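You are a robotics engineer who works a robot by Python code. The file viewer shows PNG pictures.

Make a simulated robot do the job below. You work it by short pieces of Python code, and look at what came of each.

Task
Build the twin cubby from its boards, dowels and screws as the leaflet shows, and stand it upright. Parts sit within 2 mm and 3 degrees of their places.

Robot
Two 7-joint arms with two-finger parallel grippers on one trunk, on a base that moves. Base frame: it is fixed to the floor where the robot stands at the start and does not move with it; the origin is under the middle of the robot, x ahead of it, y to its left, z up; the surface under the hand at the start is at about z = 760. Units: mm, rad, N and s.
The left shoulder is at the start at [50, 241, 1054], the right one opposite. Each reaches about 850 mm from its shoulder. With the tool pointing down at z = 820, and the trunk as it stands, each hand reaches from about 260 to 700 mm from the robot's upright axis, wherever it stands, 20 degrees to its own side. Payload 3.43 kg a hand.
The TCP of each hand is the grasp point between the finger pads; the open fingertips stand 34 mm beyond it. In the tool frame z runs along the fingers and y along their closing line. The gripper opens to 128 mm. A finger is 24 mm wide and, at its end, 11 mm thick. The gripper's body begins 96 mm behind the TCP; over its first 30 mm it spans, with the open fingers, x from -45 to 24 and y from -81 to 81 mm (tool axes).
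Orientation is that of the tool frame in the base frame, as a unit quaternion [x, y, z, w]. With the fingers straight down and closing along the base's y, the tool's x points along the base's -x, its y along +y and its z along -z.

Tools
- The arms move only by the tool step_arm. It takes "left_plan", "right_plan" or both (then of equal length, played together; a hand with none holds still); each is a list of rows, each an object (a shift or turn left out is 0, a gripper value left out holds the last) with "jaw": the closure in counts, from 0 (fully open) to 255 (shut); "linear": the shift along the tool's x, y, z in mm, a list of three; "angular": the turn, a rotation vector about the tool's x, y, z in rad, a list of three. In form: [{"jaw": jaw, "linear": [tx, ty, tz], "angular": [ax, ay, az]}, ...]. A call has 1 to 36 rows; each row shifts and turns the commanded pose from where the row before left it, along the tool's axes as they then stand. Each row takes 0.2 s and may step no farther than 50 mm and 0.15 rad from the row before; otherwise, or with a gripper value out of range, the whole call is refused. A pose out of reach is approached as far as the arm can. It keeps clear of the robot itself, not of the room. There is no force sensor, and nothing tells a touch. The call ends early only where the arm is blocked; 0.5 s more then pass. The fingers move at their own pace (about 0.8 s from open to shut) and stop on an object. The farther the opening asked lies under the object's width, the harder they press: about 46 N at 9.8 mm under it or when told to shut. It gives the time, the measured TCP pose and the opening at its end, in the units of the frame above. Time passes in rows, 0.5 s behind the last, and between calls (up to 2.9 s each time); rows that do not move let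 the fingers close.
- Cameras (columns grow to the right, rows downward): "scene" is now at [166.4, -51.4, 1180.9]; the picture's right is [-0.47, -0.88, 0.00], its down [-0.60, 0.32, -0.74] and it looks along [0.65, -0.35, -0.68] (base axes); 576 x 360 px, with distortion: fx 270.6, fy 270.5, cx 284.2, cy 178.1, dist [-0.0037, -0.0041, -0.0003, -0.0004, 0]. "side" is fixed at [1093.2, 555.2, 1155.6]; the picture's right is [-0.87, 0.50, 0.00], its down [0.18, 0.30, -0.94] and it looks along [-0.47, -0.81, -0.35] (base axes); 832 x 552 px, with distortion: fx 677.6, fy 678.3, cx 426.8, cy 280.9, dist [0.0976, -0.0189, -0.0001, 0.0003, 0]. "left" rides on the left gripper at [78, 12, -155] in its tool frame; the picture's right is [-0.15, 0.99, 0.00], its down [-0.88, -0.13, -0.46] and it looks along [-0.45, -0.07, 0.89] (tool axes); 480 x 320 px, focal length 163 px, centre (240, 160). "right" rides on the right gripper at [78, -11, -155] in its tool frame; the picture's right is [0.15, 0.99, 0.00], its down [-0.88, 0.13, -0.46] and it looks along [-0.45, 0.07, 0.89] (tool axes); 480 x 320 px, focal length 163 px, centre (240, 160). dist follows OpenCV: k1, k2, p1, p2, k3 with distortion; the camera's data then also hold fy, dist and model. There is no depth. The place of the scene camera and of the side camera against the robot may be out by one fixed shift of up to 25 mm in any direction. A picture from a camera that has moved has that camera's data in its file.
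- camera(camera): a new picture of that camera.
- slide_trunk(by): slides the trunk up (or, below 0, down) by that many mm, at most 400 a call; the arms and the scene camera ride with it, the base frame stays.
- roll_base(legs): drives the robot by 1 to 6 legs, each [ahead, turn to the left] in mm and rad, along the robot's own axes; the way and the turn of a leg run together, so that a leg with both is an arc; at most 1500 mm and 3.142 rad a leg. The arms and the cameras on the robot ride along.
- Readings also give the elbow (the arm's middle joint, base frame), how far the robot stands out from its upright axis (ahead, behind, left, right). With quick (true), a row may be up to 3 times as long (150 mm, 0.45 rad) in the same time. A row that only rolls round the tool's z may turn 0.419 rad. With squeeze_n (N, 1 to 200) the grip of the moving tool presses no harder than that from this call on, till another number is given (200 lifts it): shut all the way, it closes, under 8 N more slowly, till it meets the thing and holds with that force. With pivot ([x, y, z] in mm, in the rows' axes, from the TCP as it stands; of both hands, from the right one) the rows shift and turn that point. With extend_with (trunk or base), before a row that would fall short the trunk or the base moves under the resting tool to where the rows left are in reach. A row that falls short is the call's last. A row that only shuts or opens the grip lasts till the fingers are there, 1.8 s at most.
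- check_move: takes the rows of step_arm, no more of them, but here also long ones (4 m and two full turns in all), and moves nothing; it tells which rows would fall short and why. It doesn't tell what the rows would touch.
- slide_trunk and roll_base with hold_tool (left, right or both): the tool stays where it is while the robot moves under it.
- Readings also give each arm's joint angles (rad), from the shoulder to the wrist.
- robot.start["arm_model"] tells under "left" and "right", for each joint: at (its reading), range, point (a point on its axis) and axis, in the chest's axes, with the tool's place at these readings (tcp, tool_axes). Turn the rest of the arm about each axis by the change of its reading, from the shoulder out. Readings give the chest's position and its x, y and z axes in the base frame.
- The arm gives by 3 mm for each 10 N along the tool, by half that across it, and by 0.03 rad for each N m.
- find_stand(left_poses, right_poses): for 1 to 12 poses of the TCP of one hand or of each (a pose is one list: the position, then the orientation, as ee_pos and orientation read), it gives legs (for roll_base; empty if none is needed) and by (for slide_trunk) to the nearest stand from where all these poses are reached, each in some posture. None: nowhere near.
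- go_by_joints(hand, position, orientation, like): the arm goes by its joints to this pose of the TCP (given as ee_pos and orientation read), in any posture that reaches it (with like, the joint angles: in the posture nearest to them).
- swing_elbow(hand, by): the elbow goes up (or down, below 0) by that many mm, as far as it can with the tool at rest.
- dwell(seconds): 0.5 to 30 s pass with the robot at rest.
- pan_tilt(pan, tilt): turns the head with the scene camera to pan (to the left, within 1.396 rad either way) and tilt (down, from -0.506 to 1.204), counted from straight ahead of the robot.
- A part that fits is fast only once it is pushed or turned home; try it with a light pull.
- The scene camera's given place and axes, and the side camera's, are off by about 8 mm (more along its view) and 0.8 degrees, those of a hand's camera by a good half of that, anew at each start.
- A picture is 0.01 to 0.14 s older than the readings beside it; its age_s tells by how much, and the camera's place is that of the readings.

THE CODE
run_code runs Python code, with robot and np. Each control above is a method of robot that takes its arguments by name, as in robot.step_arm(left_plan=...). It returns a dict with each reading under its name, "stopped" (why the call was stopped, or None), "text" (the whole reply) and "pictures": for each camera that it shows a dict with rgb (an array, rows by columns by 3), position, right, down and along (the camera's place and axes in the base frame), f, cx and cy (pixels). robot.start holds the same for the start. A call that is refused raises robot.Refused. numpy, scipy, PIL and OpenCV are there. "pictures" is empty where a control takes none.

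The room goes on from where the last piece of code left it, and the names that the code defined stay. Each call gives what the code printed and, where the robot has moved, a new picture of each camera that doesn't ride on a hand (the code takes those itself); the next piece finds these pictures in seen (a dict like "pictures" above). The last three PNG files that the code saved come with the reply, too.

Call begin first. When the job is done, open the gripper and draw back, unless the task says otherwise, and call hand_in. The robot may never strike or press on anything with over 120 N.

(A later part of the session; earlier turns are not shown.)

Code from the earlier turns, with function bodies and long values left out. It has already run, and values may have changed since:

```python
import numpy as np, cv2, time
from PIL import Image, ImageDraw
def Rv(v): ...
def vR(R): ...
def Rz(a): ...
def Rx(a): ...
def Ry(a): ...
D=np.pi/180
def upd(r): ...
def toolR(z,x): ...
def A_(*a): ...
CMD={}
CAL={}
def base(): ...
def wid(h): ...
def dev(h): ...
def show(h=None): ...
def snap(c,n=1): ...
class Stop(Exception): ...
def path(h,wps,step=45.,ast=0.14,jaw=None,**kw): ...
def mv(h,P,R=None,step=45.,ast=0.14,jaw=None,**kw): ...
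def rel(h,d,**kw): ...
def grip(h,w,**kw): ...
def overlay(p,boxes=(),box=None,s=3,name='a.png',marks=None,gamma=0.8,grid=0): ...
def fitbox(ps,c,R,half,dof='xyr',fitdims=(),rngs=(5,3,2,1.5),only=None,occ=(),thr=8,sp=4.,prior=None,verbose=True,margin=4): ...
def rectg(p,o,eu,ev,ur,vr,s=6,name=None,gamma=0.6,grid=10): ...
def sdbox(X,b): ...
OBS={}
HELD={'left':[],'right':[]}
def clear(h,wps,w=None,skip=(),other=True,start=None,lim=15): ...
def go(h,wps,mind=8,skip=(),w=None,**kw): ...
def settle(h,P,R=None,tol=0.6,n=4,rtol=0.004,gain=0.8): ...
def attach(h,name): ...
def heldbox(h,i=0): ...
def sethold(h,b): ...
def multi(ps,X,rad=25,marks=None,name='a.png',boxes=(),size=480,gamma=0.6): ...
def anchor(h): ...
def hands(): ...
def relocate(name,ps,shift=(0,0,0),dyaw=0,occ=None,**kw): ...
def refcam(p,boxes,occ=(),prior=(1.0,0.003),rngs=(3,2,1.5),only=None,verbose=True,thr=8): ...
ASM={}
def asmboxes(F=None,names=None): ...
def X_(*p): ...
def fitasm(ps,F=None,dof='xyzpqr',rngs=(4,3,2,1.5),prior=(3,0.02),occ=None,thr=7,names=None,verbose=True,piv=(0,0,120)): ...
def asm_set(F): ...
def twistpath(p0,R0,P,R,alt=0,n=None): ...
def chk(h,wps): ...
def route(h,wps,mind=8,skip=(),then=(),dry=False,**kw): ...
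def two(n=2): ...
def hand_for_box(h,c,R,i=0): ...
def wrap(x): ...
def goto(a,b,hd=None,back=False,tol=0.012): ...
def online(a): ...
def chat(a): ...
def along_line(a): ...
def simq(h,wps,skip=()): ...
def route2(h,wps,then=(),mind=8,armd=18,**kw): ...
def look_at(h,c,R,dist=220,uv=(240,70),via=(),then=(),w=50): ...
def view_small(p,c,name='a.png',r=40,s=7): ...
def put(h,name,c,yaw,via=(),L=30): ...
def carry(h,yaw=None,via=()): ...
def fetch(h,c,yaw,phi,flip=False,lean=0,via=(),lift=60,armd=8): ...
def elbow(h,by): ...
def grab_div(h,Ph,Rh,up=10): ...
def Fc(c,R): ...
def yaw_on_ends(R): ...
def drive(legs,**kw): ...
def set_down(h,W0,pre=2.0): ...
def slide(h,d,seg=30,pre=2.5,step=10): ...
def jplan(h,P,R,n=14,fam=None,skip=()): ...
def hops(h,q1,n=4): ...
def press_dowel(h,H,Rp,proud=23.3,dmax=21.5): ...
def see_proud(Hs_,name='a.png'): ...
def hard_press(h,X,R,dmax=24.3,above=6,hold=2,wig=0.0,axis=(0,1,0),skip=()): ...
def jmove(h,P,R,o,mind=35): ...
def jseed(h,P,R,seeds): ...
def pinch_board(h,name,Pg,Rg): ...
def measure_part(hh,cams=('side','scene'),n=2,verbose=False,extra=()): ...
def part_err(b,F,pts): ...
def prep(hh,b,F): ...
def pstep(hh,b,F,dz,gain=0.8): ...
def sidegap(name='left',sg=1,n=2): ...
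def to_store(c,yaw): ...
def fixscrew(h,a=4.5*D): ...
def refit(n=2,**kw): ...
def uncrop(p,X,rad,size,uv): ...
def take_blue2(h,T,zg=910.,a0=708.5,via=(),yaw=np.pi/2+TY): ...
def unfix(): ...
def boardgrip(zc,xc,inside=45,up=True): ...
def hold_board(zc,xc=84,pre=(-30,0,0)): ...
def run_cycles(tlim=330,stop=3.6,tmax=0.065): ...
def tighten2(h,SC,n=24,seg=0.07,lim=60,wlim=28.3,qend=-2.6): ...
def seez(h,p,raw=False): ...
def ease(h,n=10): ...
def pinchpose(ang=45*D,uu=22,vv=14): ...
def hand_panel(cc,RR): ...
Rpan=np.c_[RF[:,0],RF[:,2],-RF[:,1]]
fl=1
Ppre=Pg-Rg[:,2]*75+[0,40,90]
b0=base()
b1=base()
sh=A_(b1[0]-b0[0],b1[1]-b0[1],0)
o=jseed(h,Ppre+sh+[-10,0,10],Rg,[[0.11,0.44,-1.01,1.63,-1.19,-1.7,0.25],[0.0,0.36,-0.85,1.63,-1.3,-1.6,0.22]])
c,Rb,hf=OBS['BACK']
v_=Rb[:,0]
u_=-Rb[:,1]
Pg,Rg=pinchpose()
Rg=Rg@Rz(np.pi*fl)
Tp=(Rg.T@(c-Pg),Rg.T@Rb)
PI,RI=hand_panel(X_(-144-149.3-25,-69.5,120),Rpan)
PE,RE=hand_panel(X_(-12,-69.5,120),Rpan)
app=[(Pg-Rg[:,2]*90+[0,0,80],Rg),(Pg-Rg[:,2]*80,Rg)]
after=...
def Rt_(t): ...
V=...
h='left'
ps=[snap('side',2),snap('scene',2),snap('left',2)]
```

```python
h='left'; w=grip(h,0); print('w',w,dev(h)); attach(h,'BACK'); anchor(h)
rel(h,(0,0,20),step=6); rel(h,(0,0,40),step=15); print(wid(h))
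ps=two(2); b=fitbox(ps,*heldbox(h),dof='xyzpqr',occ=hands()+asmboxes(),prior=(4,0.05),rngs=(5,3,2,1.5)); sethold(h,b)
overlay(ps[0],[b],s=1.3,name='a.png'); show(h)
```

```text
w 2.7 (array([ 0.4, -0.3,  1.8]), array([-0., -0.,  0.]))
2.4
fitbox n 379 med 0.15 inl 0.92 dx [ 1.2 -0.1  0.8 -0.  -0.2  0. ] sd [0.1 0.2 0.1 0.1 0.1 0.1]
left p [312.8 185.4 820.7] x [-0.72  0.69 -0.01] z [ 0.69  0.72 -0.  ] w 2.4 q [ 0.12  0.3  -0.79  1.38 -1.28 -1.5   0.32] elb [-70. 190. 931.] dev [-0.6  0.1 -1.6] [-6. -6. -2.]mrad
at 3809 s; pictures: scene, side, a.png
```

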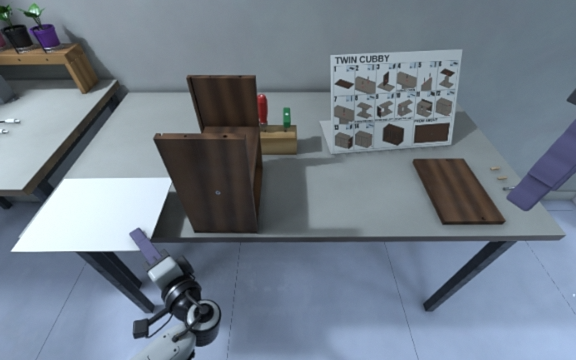

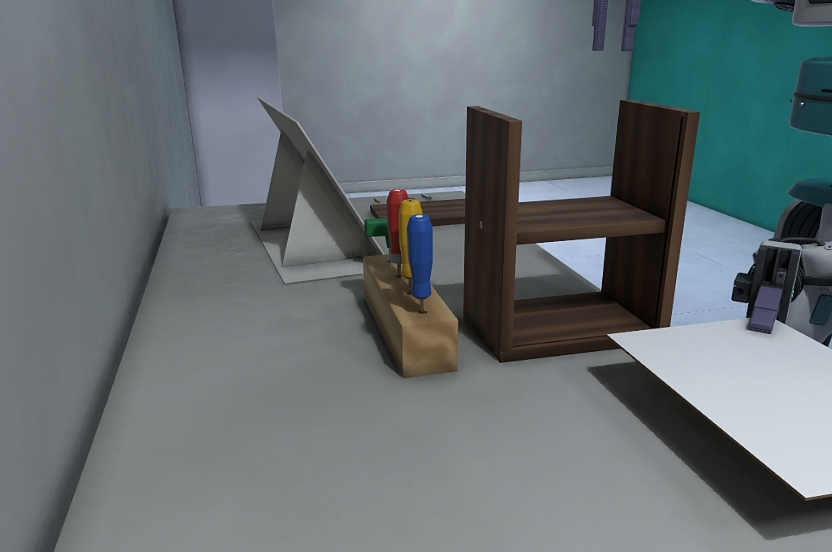

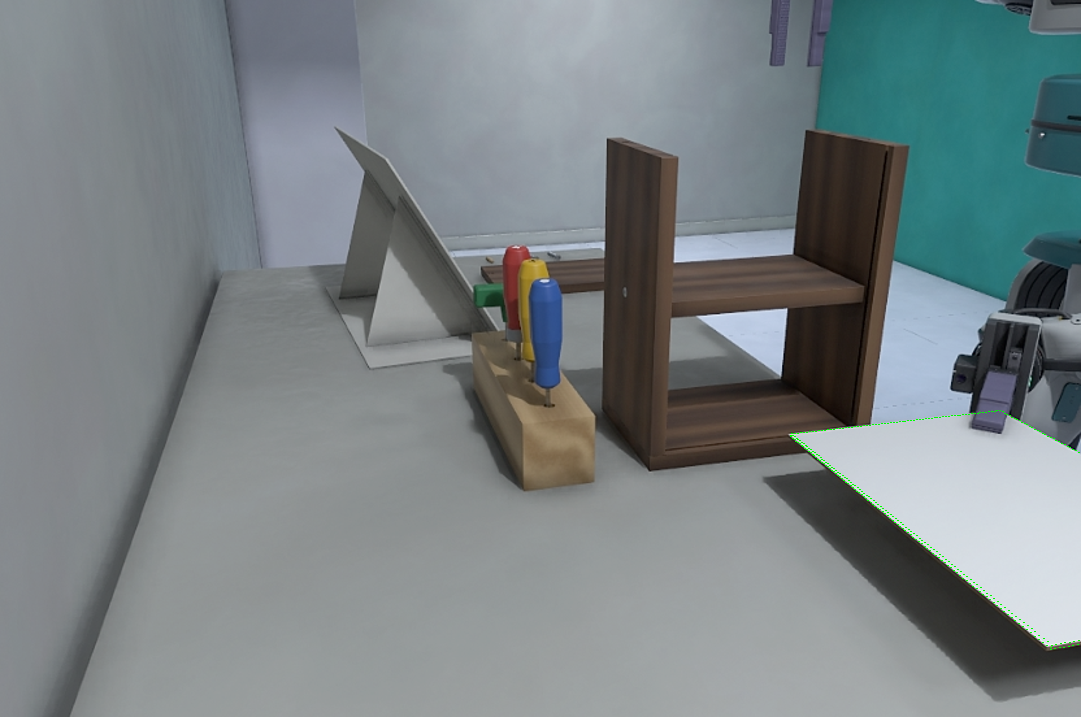

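```python
h='left'; anchor(h)
Pv,Rv_=hand_for_box(h,X_(-100,-69.5-120,120),Rpan); print(Pv)
PI,RI=hand_for_box(h,X_(-144-149.3-25,-69.5,120),Rpan); PE,RE=hand_for_box(h,X_(-12,-69.5,120),Rpan)
w=[(A_(330,260,950),Rg),(A_(380,260,1060),Rt_(45)),(Pv,Rv_)]
print(chk(h,w+[(PI+[0,100,0],RI),(PI,RI),(PE,RE)]))
go(h,w,mind=25,step=30,ast=0.1); anchor(h); print(wid(h))
ps=two(2); b=fitbox(ps,*heldbox(h),dof='xyzpqr',occ=hands()+asmboxes(),prior=(4,0.05),rngs=(5,3,2,1.5)); sethold(h,b)
overlay(ps[0],[b],s=1.3,name='a.png'); overlay(ps[1],[b],s=2,name='b.png'); show(h)
```

```text
[ 407.16  208.36 1155.34]
every row is in reach
2.4
fitbox n 434 med 0.17 inl 0.88 dx [-1.   1.   1.3  0.4 -0.4 -0.6] sd [0.1 0.2 0.1 0.1 0.1 0.1]
left p [ 411.3  207.4 1155.9] x [-0.71  0.01 -0.7 ] z [ 0.7   0.   -0.71] w 2.4 q [ 0.87  0.25  0.13  1.9   0.25 -2.01 -0.05] elb [ 123.  187. 1048.] dev [0. 0. 0.] [0. 0. 0.]mrad
at 3814 s; pictures: scene, side, a.png, b.png
```

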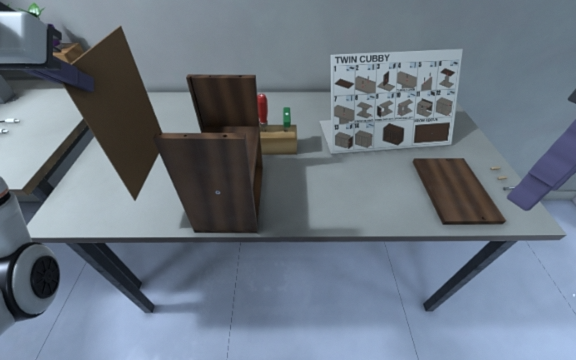

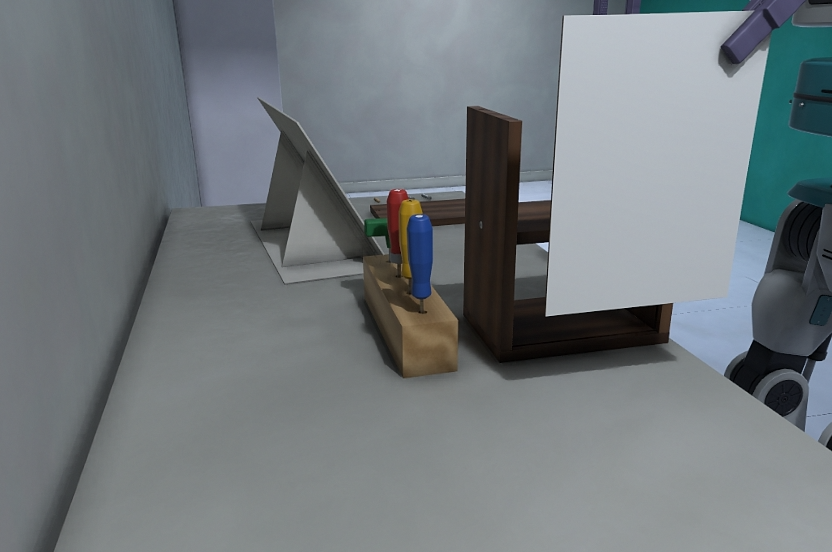

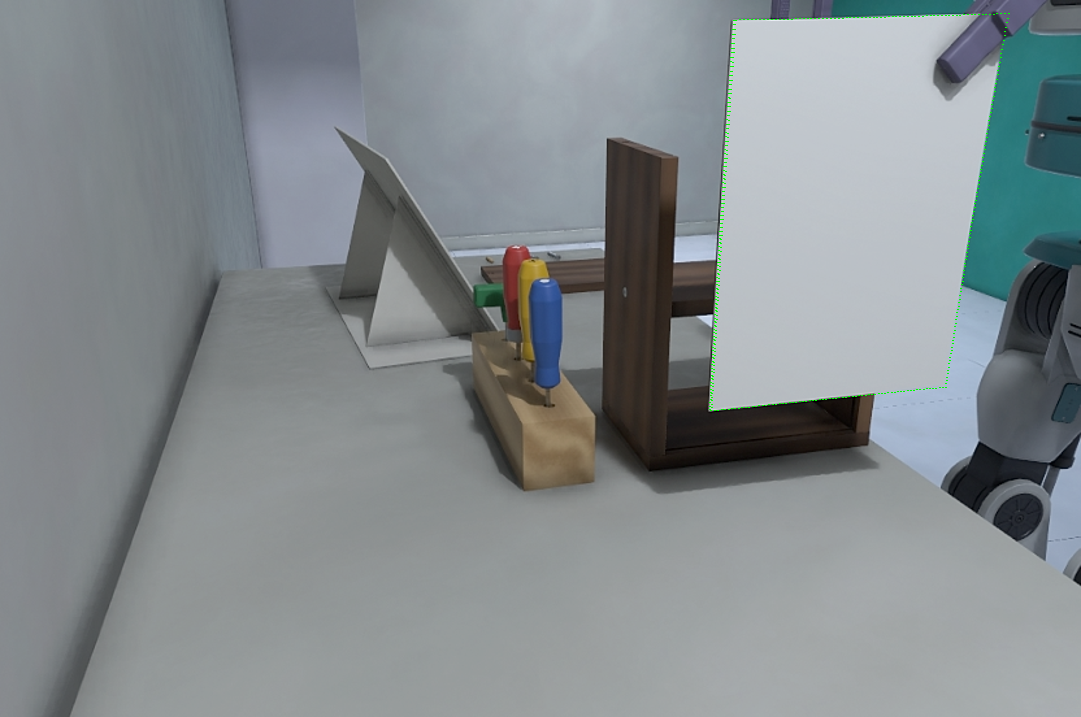

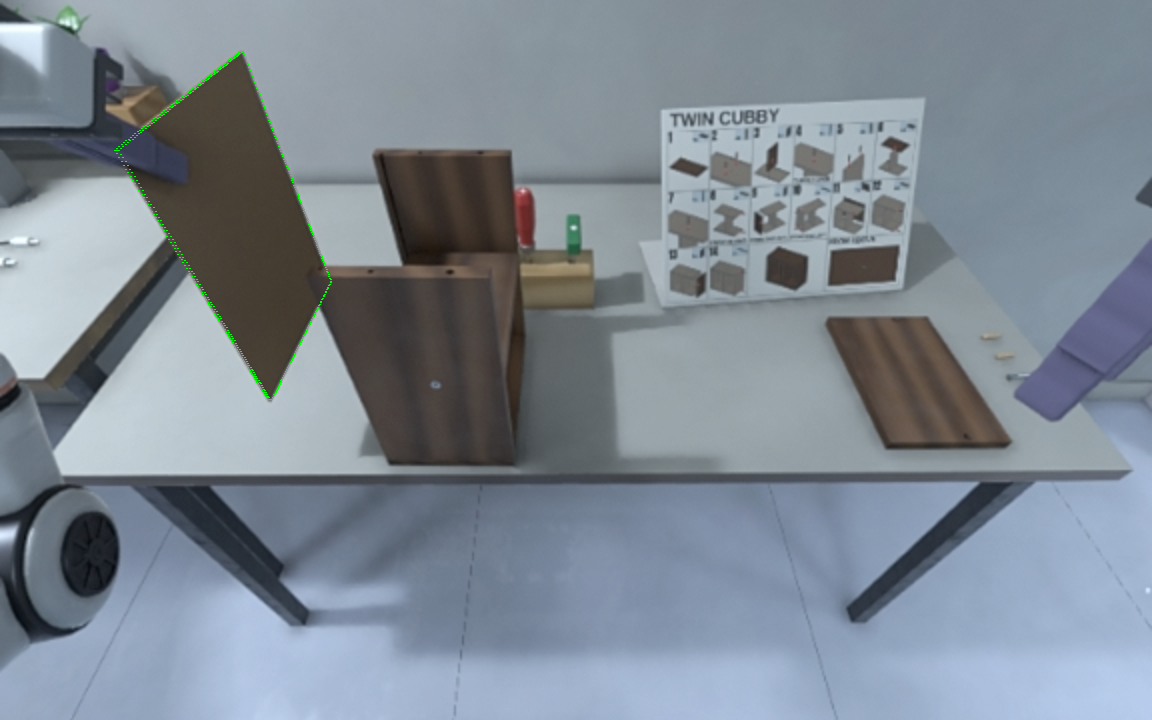

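```python
h='left'; elbow(h,170); print(wid(h))
PI,RI=hand_for_box(h,X_(-144-149.3-22,-69.5,120),Rpan); PE,RE=hand_for_box(h,X_(-12,-69.5,120),Rpan)
w=[(PI+[0,100,5],RI),(PI,RI)]
print(chk(h,w+[(PE,RE)])); go(h,w,mind=15,step=30); anchor(h); show(h)
r=upd(robot.pan_tilt(pan=0.42,tilt=0.55))
ps=two(2); b=fitbox(ps,*heldbox(h),dof='xyzpqr',occ=hands()+asmboxes(),prior=(4,0.05),rngs=(5,3,2,1.5)); sethold(h,b)
F=fitasm(ps,dof='xyr',occ=hands()+[b])
overlay(ps[0],[b]+asmboxes(),box=(400,0,800,300),s=3,name='a.png'); overlay(ps[1],[b]+asmboxes(),s=2,name='b.png')
```

```text
elbow [  26.  385. 1218.] [ 1.41  1.14 -1.08  1.91  1.1  -1.33  0.72] 
2.4
every row is in reach
left p [ 404.4   86.7 1368.5] x [-0.71 -0.   -0.7 ] z [ 0.7  -0.   -0.71] w 2.4 q [ 1.94  0.59 -1.02  1.48  1.2  -1.83  0.75] elb [ 127.  271. 1327.] dev [0. 0. 0.] [0. 0. 0.]mrad
fitbox n 327 med 0.17 inl 0.80 dx [ 0.6 -3.6  0.6 -0.   0.3  0.2] sd [0.2 0.1 0.1 0.1 0.1 0.1]
fitasm n [513, 399] med 0.19 inl 0.81 dx [-0.3 -0.7 -0.1]
at 3821 s; pictures: scene, side, a.png, b.png
```

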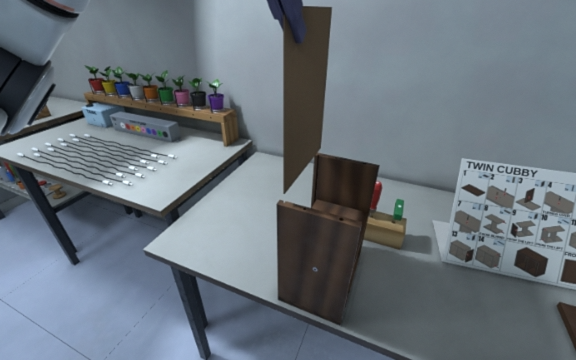

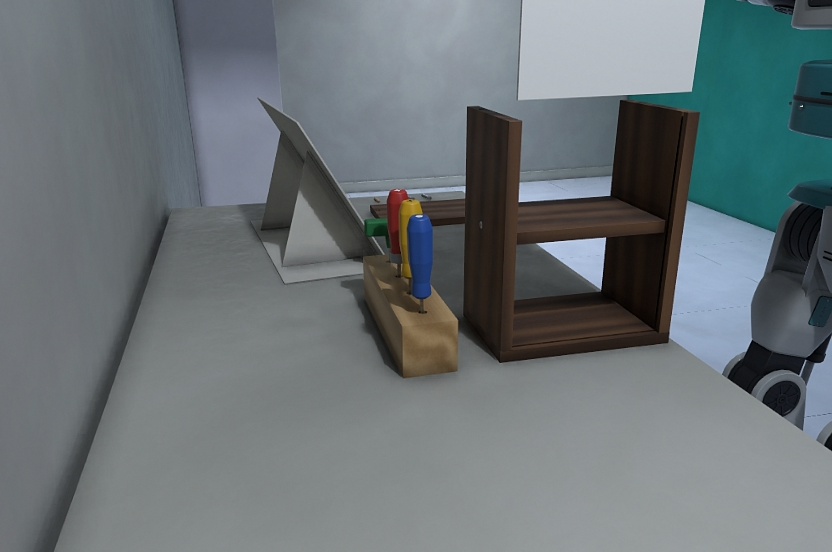

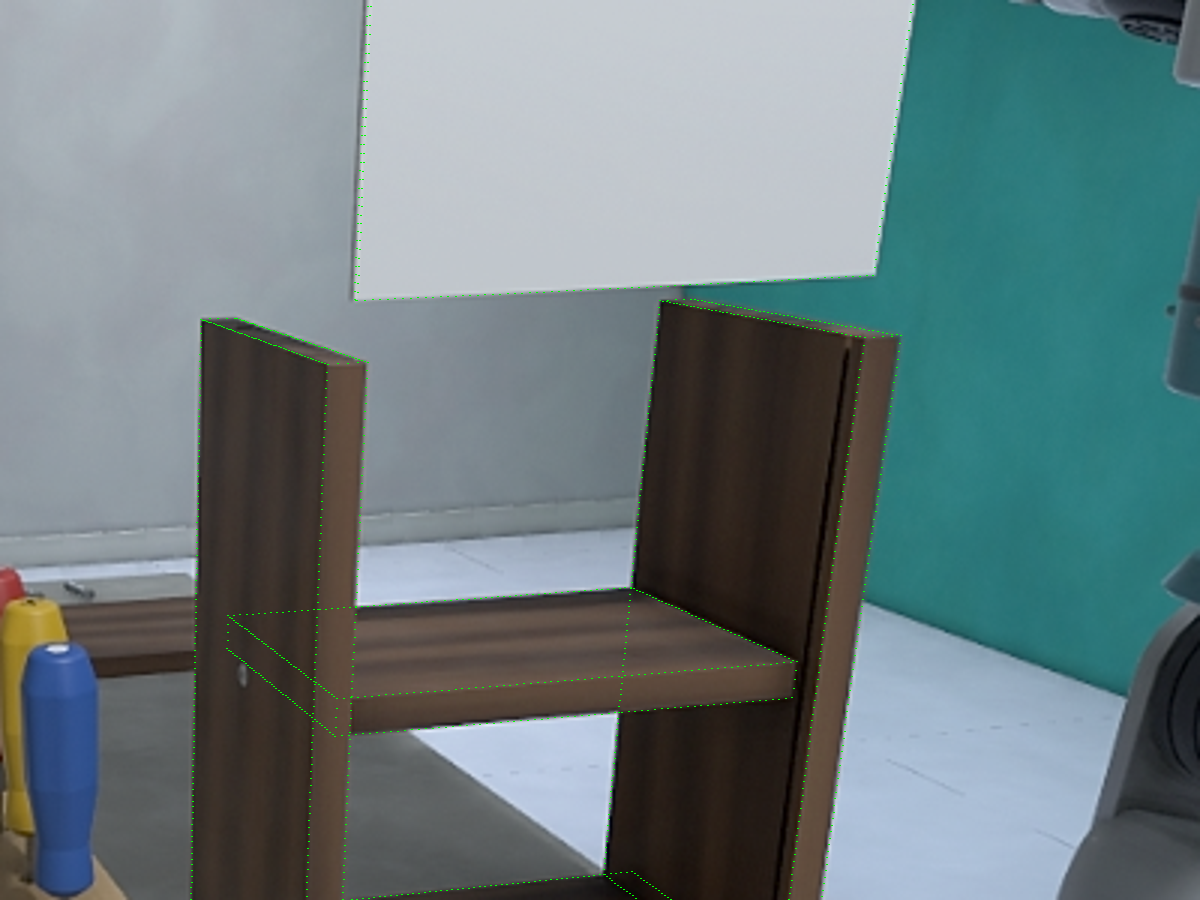

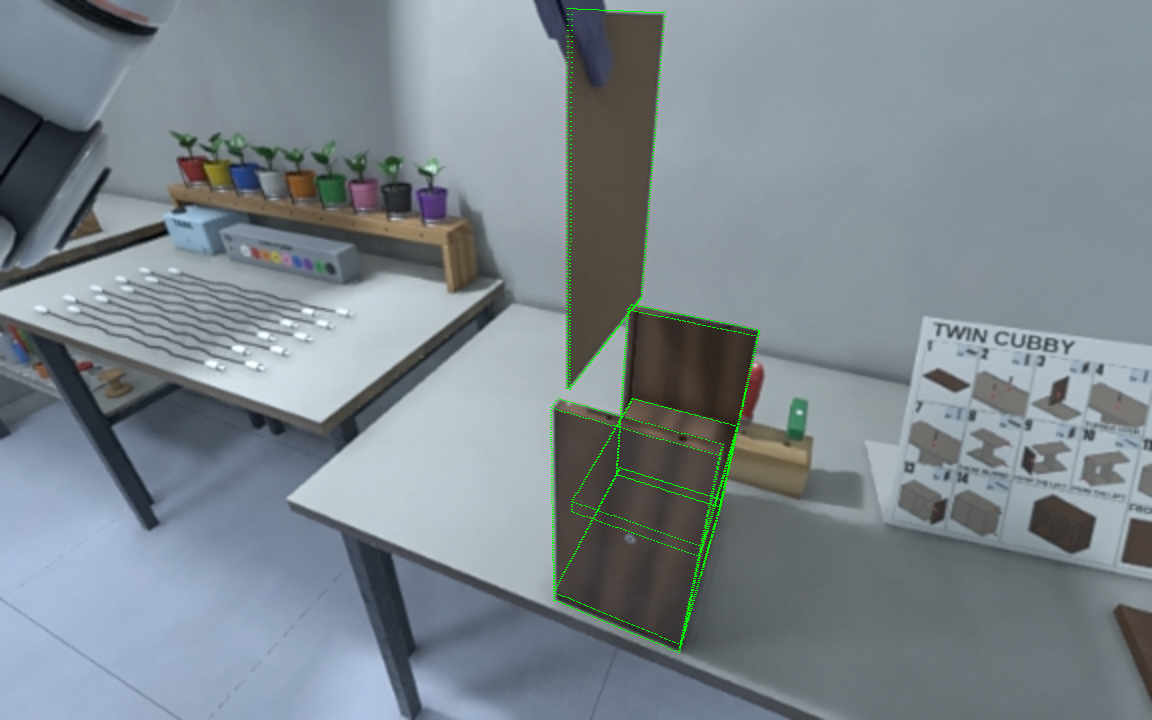

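```python
h='right'; anchor(h); grip(h,0)
Rr=toolR([np.cos(42*D),np.sin(42*D),0],[0,0,1]); Pr=A_(240,72,1125)-Rr@CAL[h]['t']; print(Pr)
for via in ([(A_(300,-200,1060),Rr)],[(A_(260,-250,1080),Rr),(A_(280,0,1050),Rr)]):
    w=route(h,via+[(Pr+[-60,0,0],Rr),(Pr,Rr)],dry=True,mind=15); print(w is not None)
    if w is not None: print(simq(h,w),clear(h,w,lim=60))
try: route(h,[(A_(260,-250,1080),Rr),(A_(280,0,1050),Rr),(Pr+[-60,0,0],Rr),(Pr,Rr)],dry=False,mind=1e3)
except Stop as e: print(str(e)[:900])
```

```text
[ 359.6   161.06 1049.02]
False
False
[('right hand would fall short: row 8, 9, 10, 17, 18, 19, 20, 21, 22 (row 8: joint 4 at its end (1 is at the shoulder); short by 5.0 mm and 0.035 rad; another posture of the', {'table': (241.7, 'box', 5), 'wall': (712.5, 'tip+', 5), 'rack': (356.8, 'tip+', 5), 'yellow': (348.2, 'tip+', 5), 'red': (374.8, 'body', 5), 'green': (386.9, 'body', 5), 'leaflet': (479.5, 'tip+', 3), 'leafstand': (512.2, 'tip+', 2), 'S2': (372.6, 'body', 2), 'leafbase': (494.8, 'tip+', 3), 'd8': (623.5, 'tip+', 0), 's6': (569.1, 'body', 2), 's5': (545.9, 'body', 2), 'd7': (599.3, 'tip+', 0), 'blue': (318.9, 'tip+', 5), 'asm_bottom': (220.7, 'tip+', 5), 'asm_div': (111.8, 'body', 5), 'asm_top': (38.5, 'body', 5), 'asm_left': (230.8, 'box', 5), 'left_tip+': (244.3, 'cam', 5), 'left_tip-': (243.1, 'cam', 5), 'left_fing+': (249.3, 'cam', 5), 'left_fing-': (247.8, 'cam', 5), 'left_body': (273.9, 'cam', 5), 'left_box':
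at 3822 s; pictures: scene, side
```

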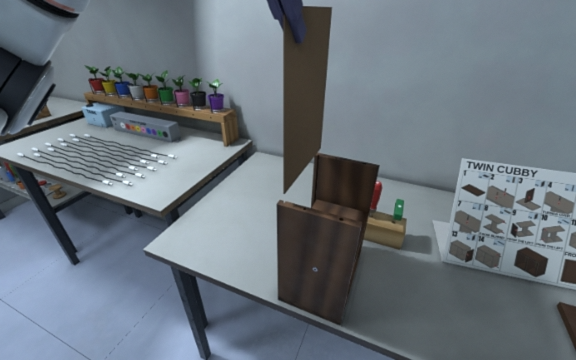

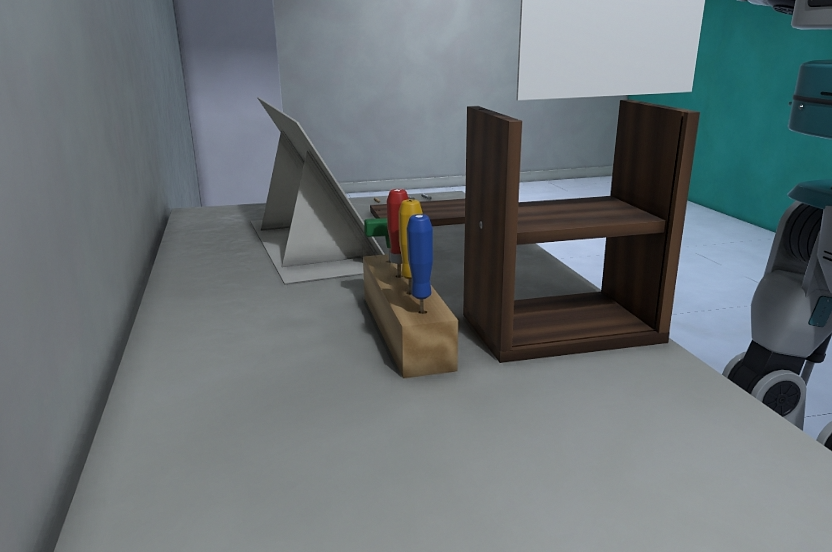

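```python
h='right'
def lev(y): return toolR([np.cos(y*D),np.sin(y*D),0],[0,0,1])
wp=[(A_(320,-200,1060),lev(75)),(A_(305,80,1050),lev(70)),(Pr+[-20,0,0],Rr),(Pr,Rr)]
p0,R0=CMD[h]; w=twistpath(p0,R0,*wp[0])+wp[1:]
print(chk(h,w)[:400]); print(clear(h,w,lim=60),simq(h,w))
```

```text
every row is in reach
{'asm_top': (32.5, 'body', 3), 'left_held0': (56.3, 'fing+', 4)} (85, 'wrist', 'asm_top')
at 3822 s; pictures: scene, side
```

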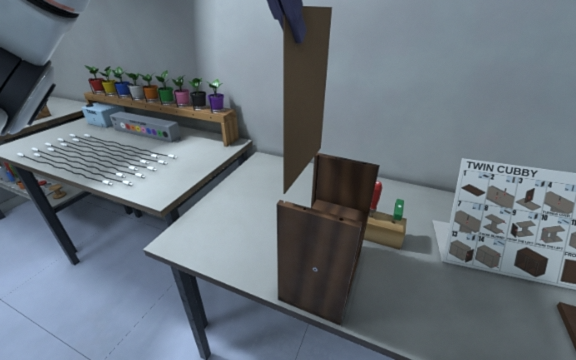

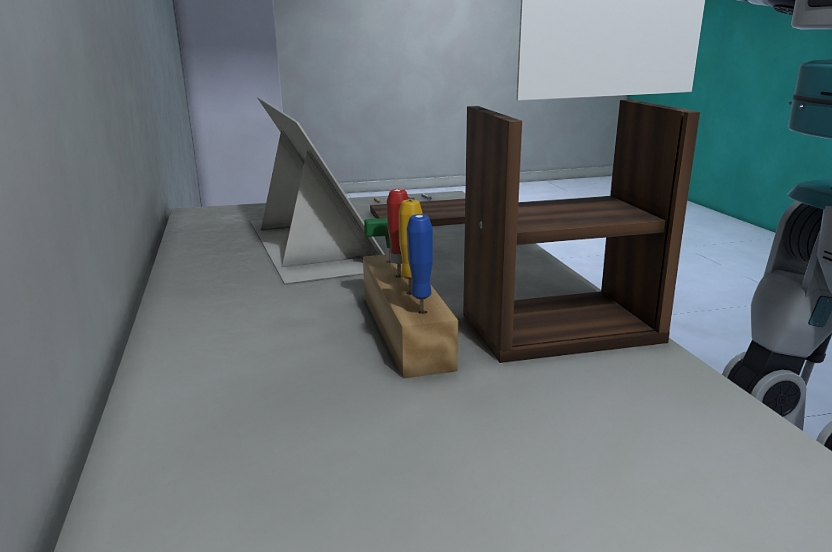

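```python
h='right'; path(h,w,step=30); anchor(h); show()
pr=snap('right',3)
def grooves():
    c,R=ASM['F']; return [(c+R@A_(0,-69.5,z),R,A_(144,2,3)) for z in (13,227)]
b=heldbox('left')
overlay(pr,[b]+asmboxes(),s=2.5,name='a.png')
GN=X_(-144,-69.5,227); GF=X_(-144,-69.5,13)
I=np.hstack([multi([pr],G+[0,0,8],24,name=None,size=640,marks=[G]) for G in (GN,GF)]); Image.fromarray(I).save('b.png')
```

```text
left p [ 404.5   87.  1368.7] x [-0.71 -0.   -0.7 ] z [ 0.7  -0.   -0.71] w 2.4 q [ 1.93  0.6  -1.02  1.49  1.2  -1.83  0.75] elb [ 129.  274. 1330.] dev [0.1 0.2 0.2] [-0.  2. -0.]mrad
right p [ 358.6  161.4 1049.2] x [-0. -0.  1.] z [0.74 0.67 0.  ] w 0.0 q [ 0.98 -0.19 -1.49  1.28 -0.61 -0.71 -1.57] elb [ 130. -291. 1057.] dev [0. 0. 0.] [0. 0. 0.]mrad
t 3828.6 base [-169.82 -130.31   -0.  ] chestz 1224.6 stopped None
at 3829 s; pictures: scene, side, a.png, b.png
```

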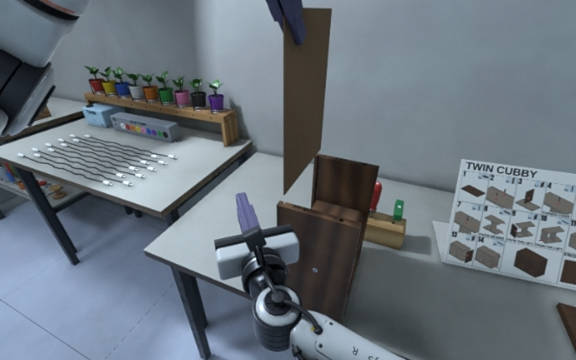

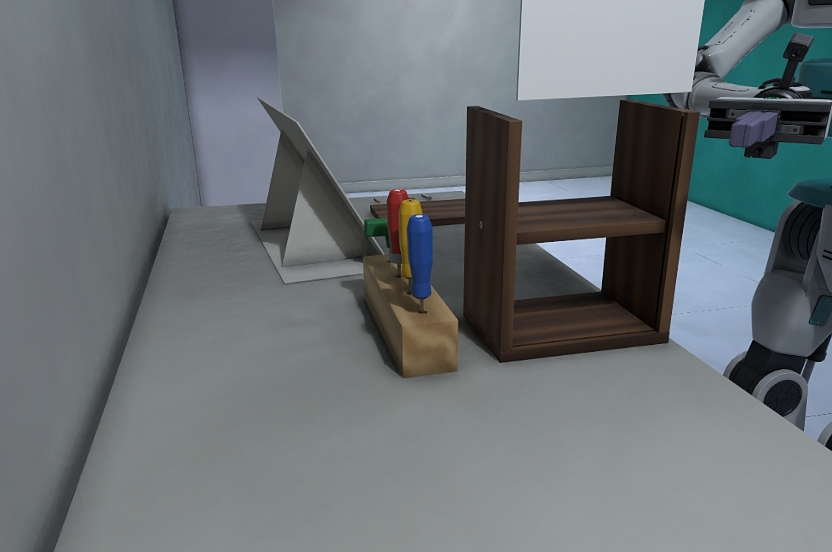

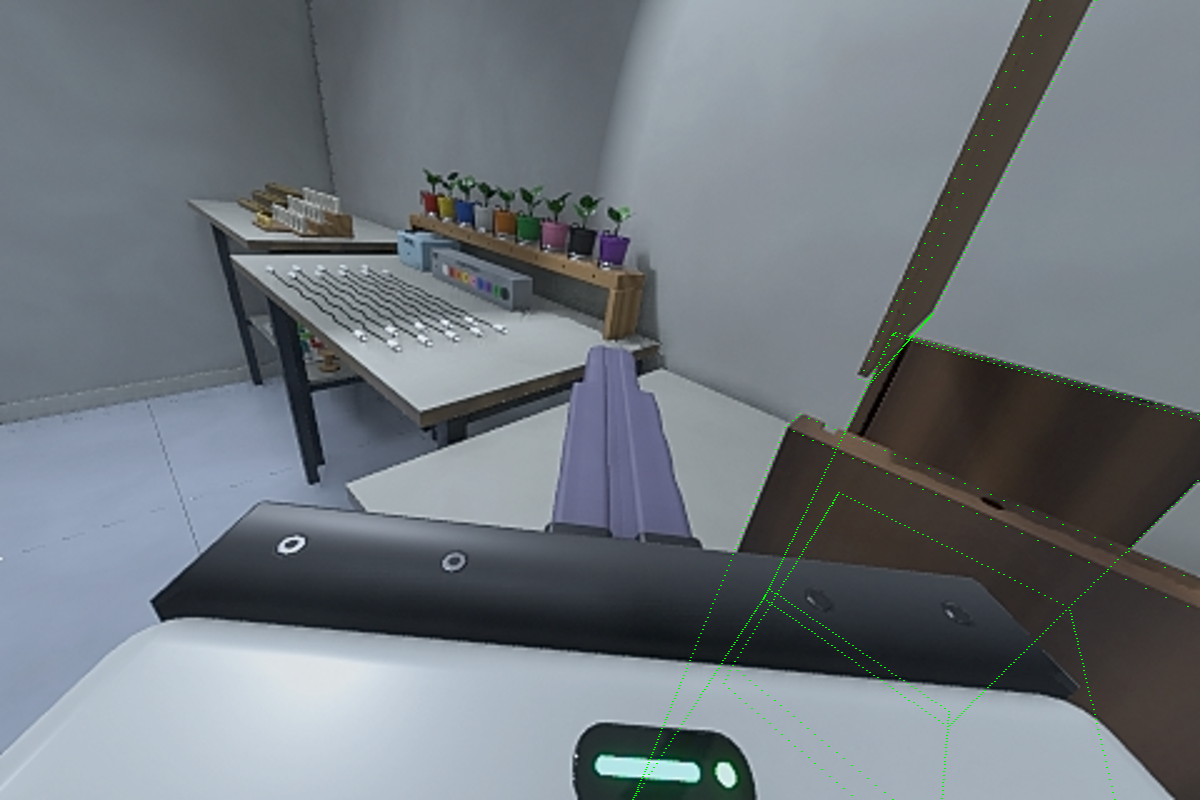

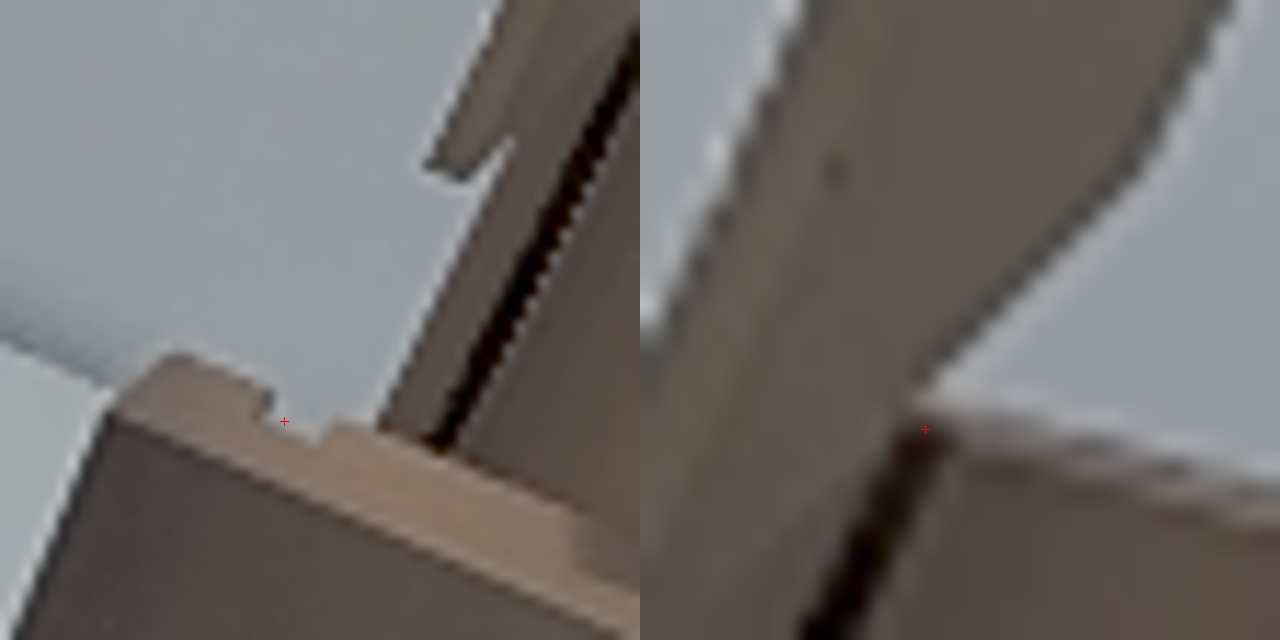

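```python
def measure_back(n=2,pics=True,verbose=False,use=(0,1,2)):
    h='left'; ps=[snap('side',n),snap('scene',n),snap('right',n)]; b0=heldbox(h); hs=hands()
    occ=lambda p:[o for o in hs if sdbox(p['position'][None],o)[0]>1]
    F=fitasm(ps[:1],dof='xyr',occ=hs+[b0],prior=(0.5,0.002),rngs=(2,1.5),verbose=verbose)
    if np.linalg.norm(F[0]-ASM['F'][0])>0.6: print('piece moved?',F[0]-ASM['F'][0]); asm_set(F)
    for i in (1,2): ps[i]=refcam(ps[i],asmboxes(),occ=occ(ps[i])+[b0],prior=(1.5,0.004),verbose=verbose)
    b=fitbox([ps[i] for i in use],*b0,dof='xyzpqr',occ=[o for o in hs if min(sdbox(p['position'][None],o)[0] for p in ps)>1]+asmboxes(),prior=(4,0.03),rngs=(4,3,2,1.5),verbose=verbose); sethold(h,b)
    c,R=ASM['F']; hf=b[2]; E=[]
    for s,zc in((1,120+hf[1]),(-1,120-hf[1])):
        K=b[0]+b[1]@A_(hf[0],s*hf[1],0); E.append(K-X_(-144,-69.5,zc))
    E=np.array(E); er=vR(b[1]@Rpan.T)
    print('near',E[0].round(1),'far',E[1].round(1),'rot',(er*1000).round(0),'dev',dev(h)[0].round(1),(dev(h)[1]*1000).round(0),'w',wid(h))
    if pics:
        I=[rectg(ps[2],X_(-144,-69.5,z),(0,-1,0),(0,0,1),(-14,14),(-10,22),s=14,gamma=0.6,grid=2) for z in (228.6,11.4)]
        I+=[rectg(ps[0],X_(-144,-71,z),(-1,0,0),(0,0,1),(-14,14),(-10,22),s=14,gamma=0.6,grid=2) for z in (11.4,228.6)]
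        Image.fromarray(np.hstack(I)).save('a.png')
    return ps,b,E
ps,b,E=measure_back(3,verbose=True)
I=[rectg(ps[2],X_(-144,-69.5,z),(0,-1,0),(1,0,0),(-14,14),(-14,14),s=20,gamma=0.6,grid=2) for z in (230,10)]
Image.fromarray(np.hstack(I)).save('b.png')
```

```text
fitasm n [507] med 0.11 inl 0.99 dx [-0.1 -0.2 -0.1]
refcam scene 282 med 0.14 [-3.6  3.6  2.7] [ 2.  1. -7.]
refcam right 61 med 0.04 [-1.5  0.6 -0.3] [1. 0. 1.]
fitbox n 431 med 0.18 inl 0.86 dx [ 0.8  2.   0.4 -0.1 -0.2 -0.6] sd [0.2 0.1 0.1 0.1 0.2 0.1]
near [-3.5 -2.  22.2] far [-3.5 -2.8 21.6] rot [-3.  3. -4.] dev [0.1 0.2 0.2] [-0.  2. -0.] w 2.4
at 3829 s; pictures: a.png, b.png
```

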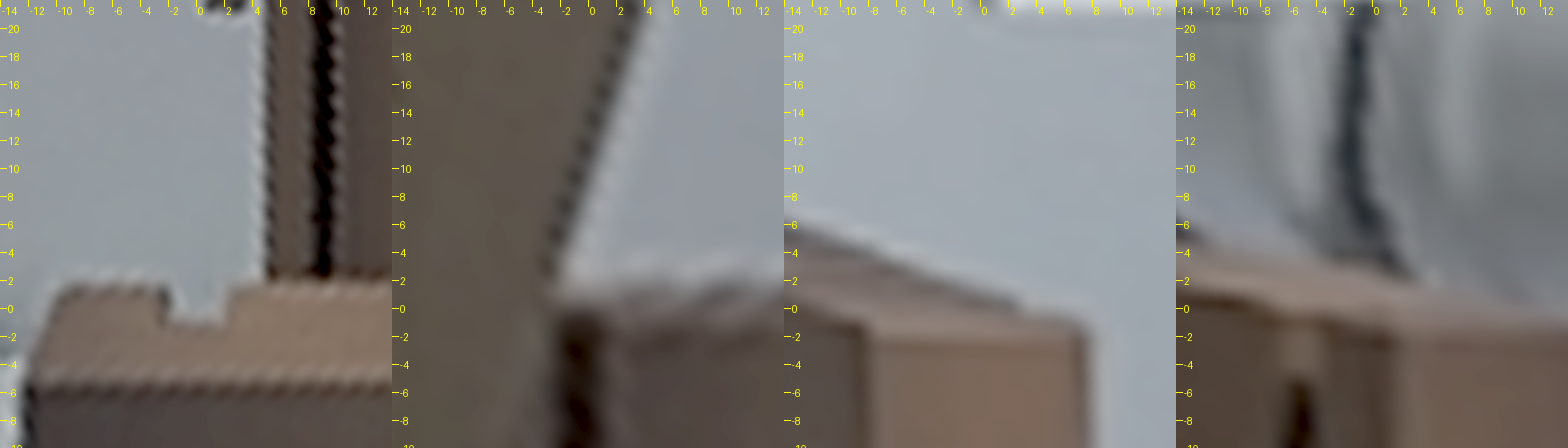

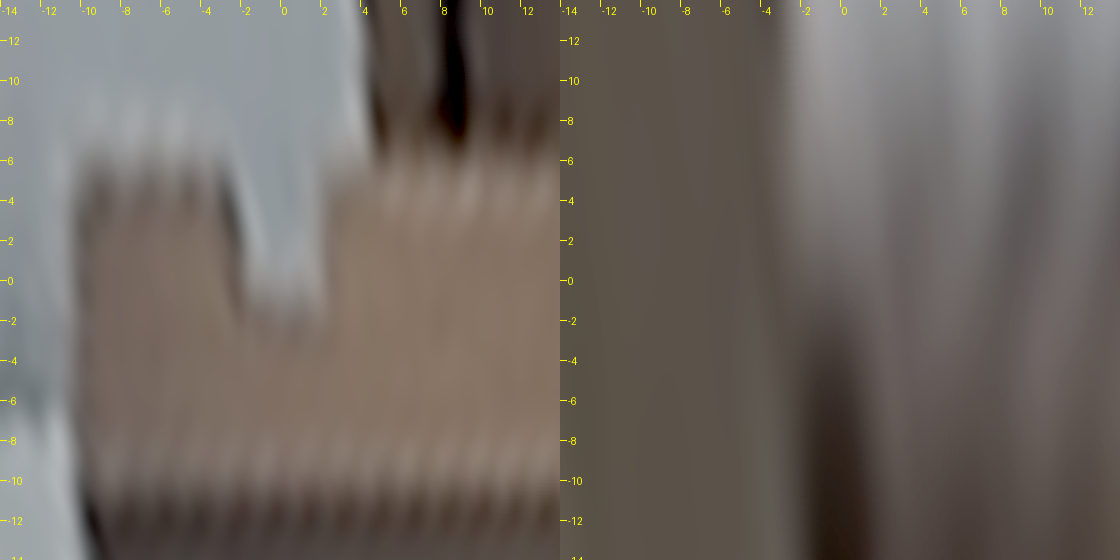

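```python
def bstep(b,dn,tilt,dyaw=0.002,gain=0.9,rot=True,step=4):
    h='left'; hf=b[2]; K=b[0]+b[1]@A_(hf[0],hf[1],0); Kt=X_(-144,-69.5,120+hf[1])+A_(*dn)
    er=vR(Rz(dyaw)@Ry(-tilt)@Rpan@b[1].T) if rot else np.zeros(3)
    if np.linalg.norm(er)<0.002: er*=0
    Rr=Rv(er*gain); P,R=CMD[h]
    mv(h,K+(Kt-K)*gain+Rr@(P-K),Rr@R,step=step,ast=0.02)
anchor('left')
bstep(b,(1.5,0,9),2*D); ps,b,E=measure_back(2,pics=False)
bstep(b,(1.5,0,4),2*D); ps,b,E=measure_back(2,pics=False)
bstep(b,(1.5,0,3),2*D,gain=0.7); ps,b,E=measure_back(2)
```

```text
near [ 2.6 -1.  11.2] far [ 2.5 -0.7 18.4] rot [ -1. -33.   1.] dev [ 2.4 -1.1  2.6] [-1. -5. -0.] w 2.4
near [ 1.1 -0.2  4.7] far [ 1.   0.2 12. ] rot [  0. -34.   2.] dev [ 1.5 -1.1  2.3] [ 1. -4.  0.] w 2.4
near [ 0.5 -0.6  3.4] far [ 0.4 -0.3 10.5] rot [ -0. -33.   2.] dev [ 1.6 -1.6  1.3] [-0. -3. -2.] w 2.4
at 3831 s; pictures: scene, side, a.png
```

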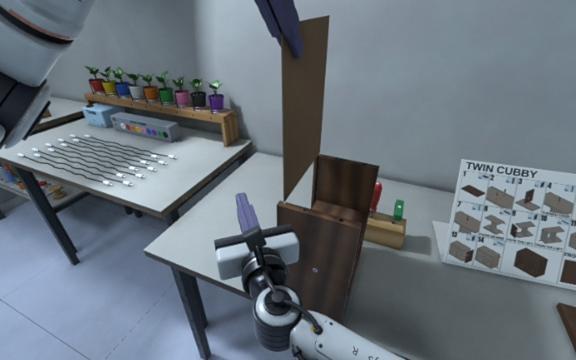

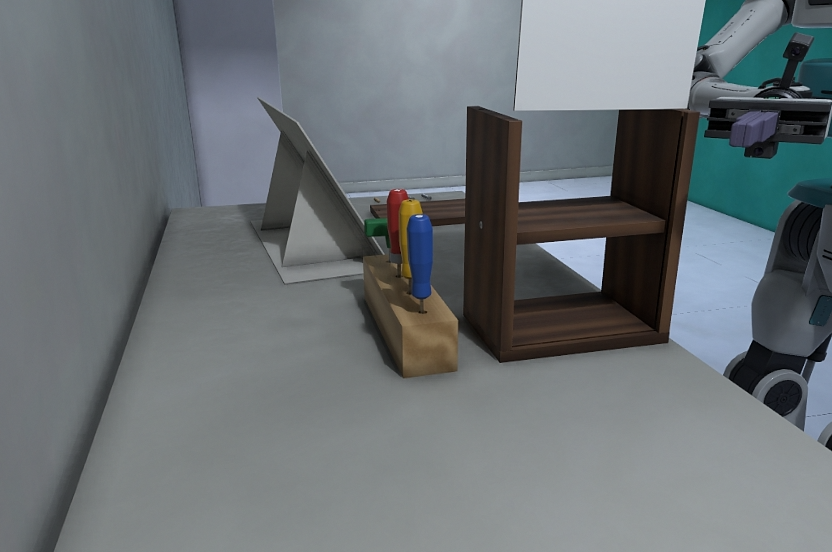

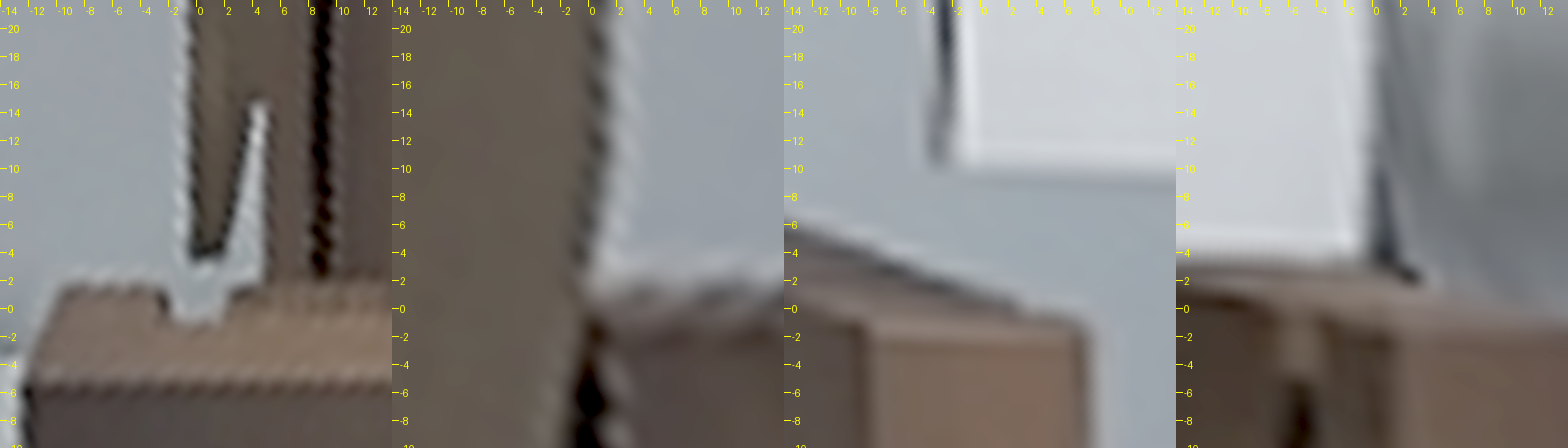

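```python
h='left'
for i in range(4):
    if abs(E[0][1]-0.1)<0.3 and 0.3<E[0][0]<2.8: break
    bstep(b,(1.5,0.15,2.5),2*D,gain=0.8,rot=False); ps,b,E=measure_back(2,pics=False)
for i in range(4):
    rel(h,(0.5*(1.5-E[0][0]),0.6*(0.1-E[0][1]) if E[0][2]>0 else 0,-2.)); z0=E[0][2]; ps,b,E=measure_back(2)
    if E[0][2]<-3.5 or (z0-E[0][2]<0.4 and z0<0.8): break
```

```text
near [ 1.5 -0.1  2.3] far [1.4 0.3 9.3] rot [ -0. -32.   2.] dev [ 0.8 -1.6  1.2] [-0. -3. -2.] w 2.4
near [ 2.   0.2 -0.1] far [1.9 0.7 7. ] rot [  0. -33.   2.] dev [ 1.9 -2.1 -0.4] [ 1. -4.  0.] w 2.4
near [ 1.1 -0.1 -2. ] far [1.  0.4 5.3] rot [  1. -34.   2.] dev [ 1.  -0.7 -0.2] [ 1. -4.  0.] w 2.4
near [ 1.8  0.3 -3.4] far [1.7 0.7 3.5] rot [ -1. -32.   2.] dev [ 1.9 -1.3  0.9] [-0. -3. -2.] w 2.4
near [ 1.7  0.1 -6. ] far [1.6 0.6 1.1] rot [ -1. -33.   2.] dev [ 1.  -1.4  0.2] [-0. -3. -2.] w 2.4
at 3834 s; pictures: scene, side, a.png
```

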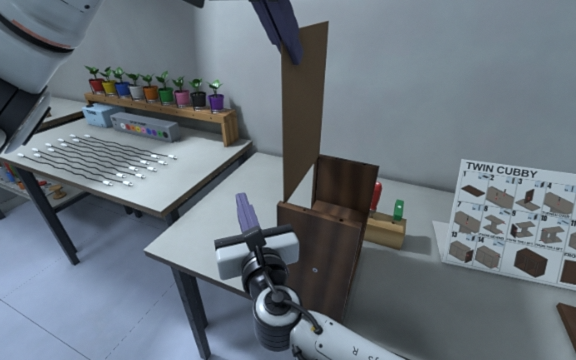

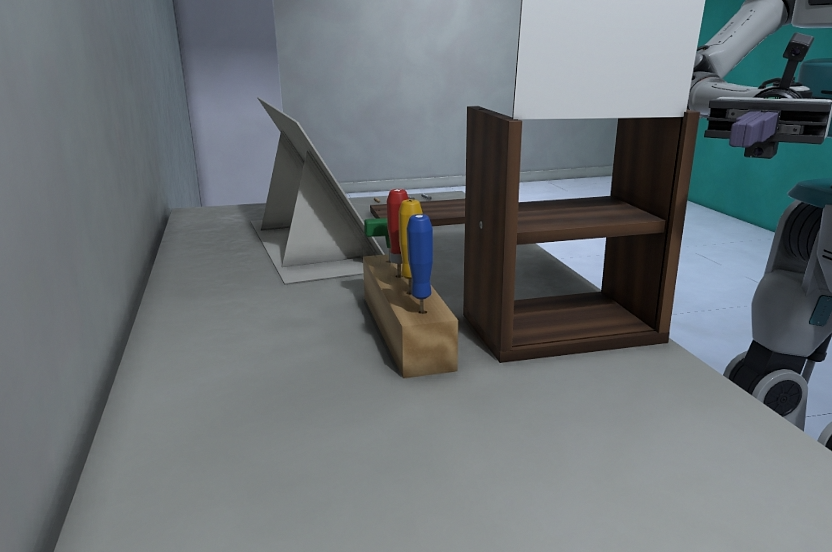

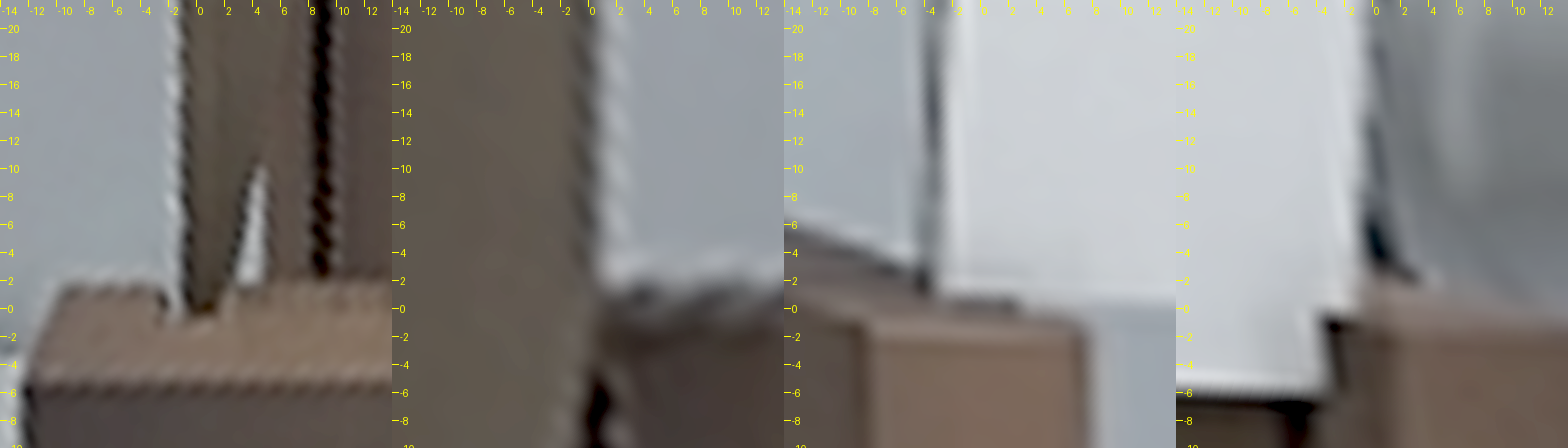

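```python
h='left'
for i in range(3):
    rel(h,(0.9*(-0.5-E[1][0]),0,0.3 if E[1][2]<0.8 else 0)); ps,b,E=measure_back(2,pics=False)
    if -1.0<E[1][0]<0.1: break
for i in range(4):
    rel(h,(0.4*(-0.4-E[1][0]),0,-1.6)); z0=E[1][2]; ps,b,E=measure_back(2)
    if E[1][2]<-3 or (z0-E[1][2]<0.3 and z0<0.6): break
```

```text
near [ 0.9  0.6 -6.5] far [0.8 1.1 0.9] rot [ -2. -34.   2.] dev [ 2.  -1.3 -0.3] [-0. -3. -2.] w 2.4
near [-0.9  0.3 -5.9] far [-1.   0.7  1. ] rot [ -2. -32.   2.] dev [ 1.6 -2.   1. ] [-0. -3. -2.] w 2.4
near [-1.1  0.2 -5.7] far [-1.2  0.6  1.1] rot [ -2. -31.   2.] dev [ 1.  -2.1  1.1] [-0. -3. -2.] w 2.4
near [-1.   0.2 -6.9] far [-1.1  0.7 -0.1] rot [ -1. -31.   2.] dev [ 1.4 -2.6  1.7] [-0. -3. -2.] w 2.4
near [-0.2 -0.3 -9.2] far [-0.3  0.2 -2.2] rot [ -0. -32.   2.] dev [ 1.5 -2.  -0.5] [ 1. -4.  0.] w 2.4
near [-0.1  0.5 -9.9] far [-0.2  0.6 -3. ] rot [ -2. -32.   1.] dev [ 0.8 -1.   0.8] [-0. -3. -2.] w 2.4
at 3837 s; pictures: scene, side, a.png
```

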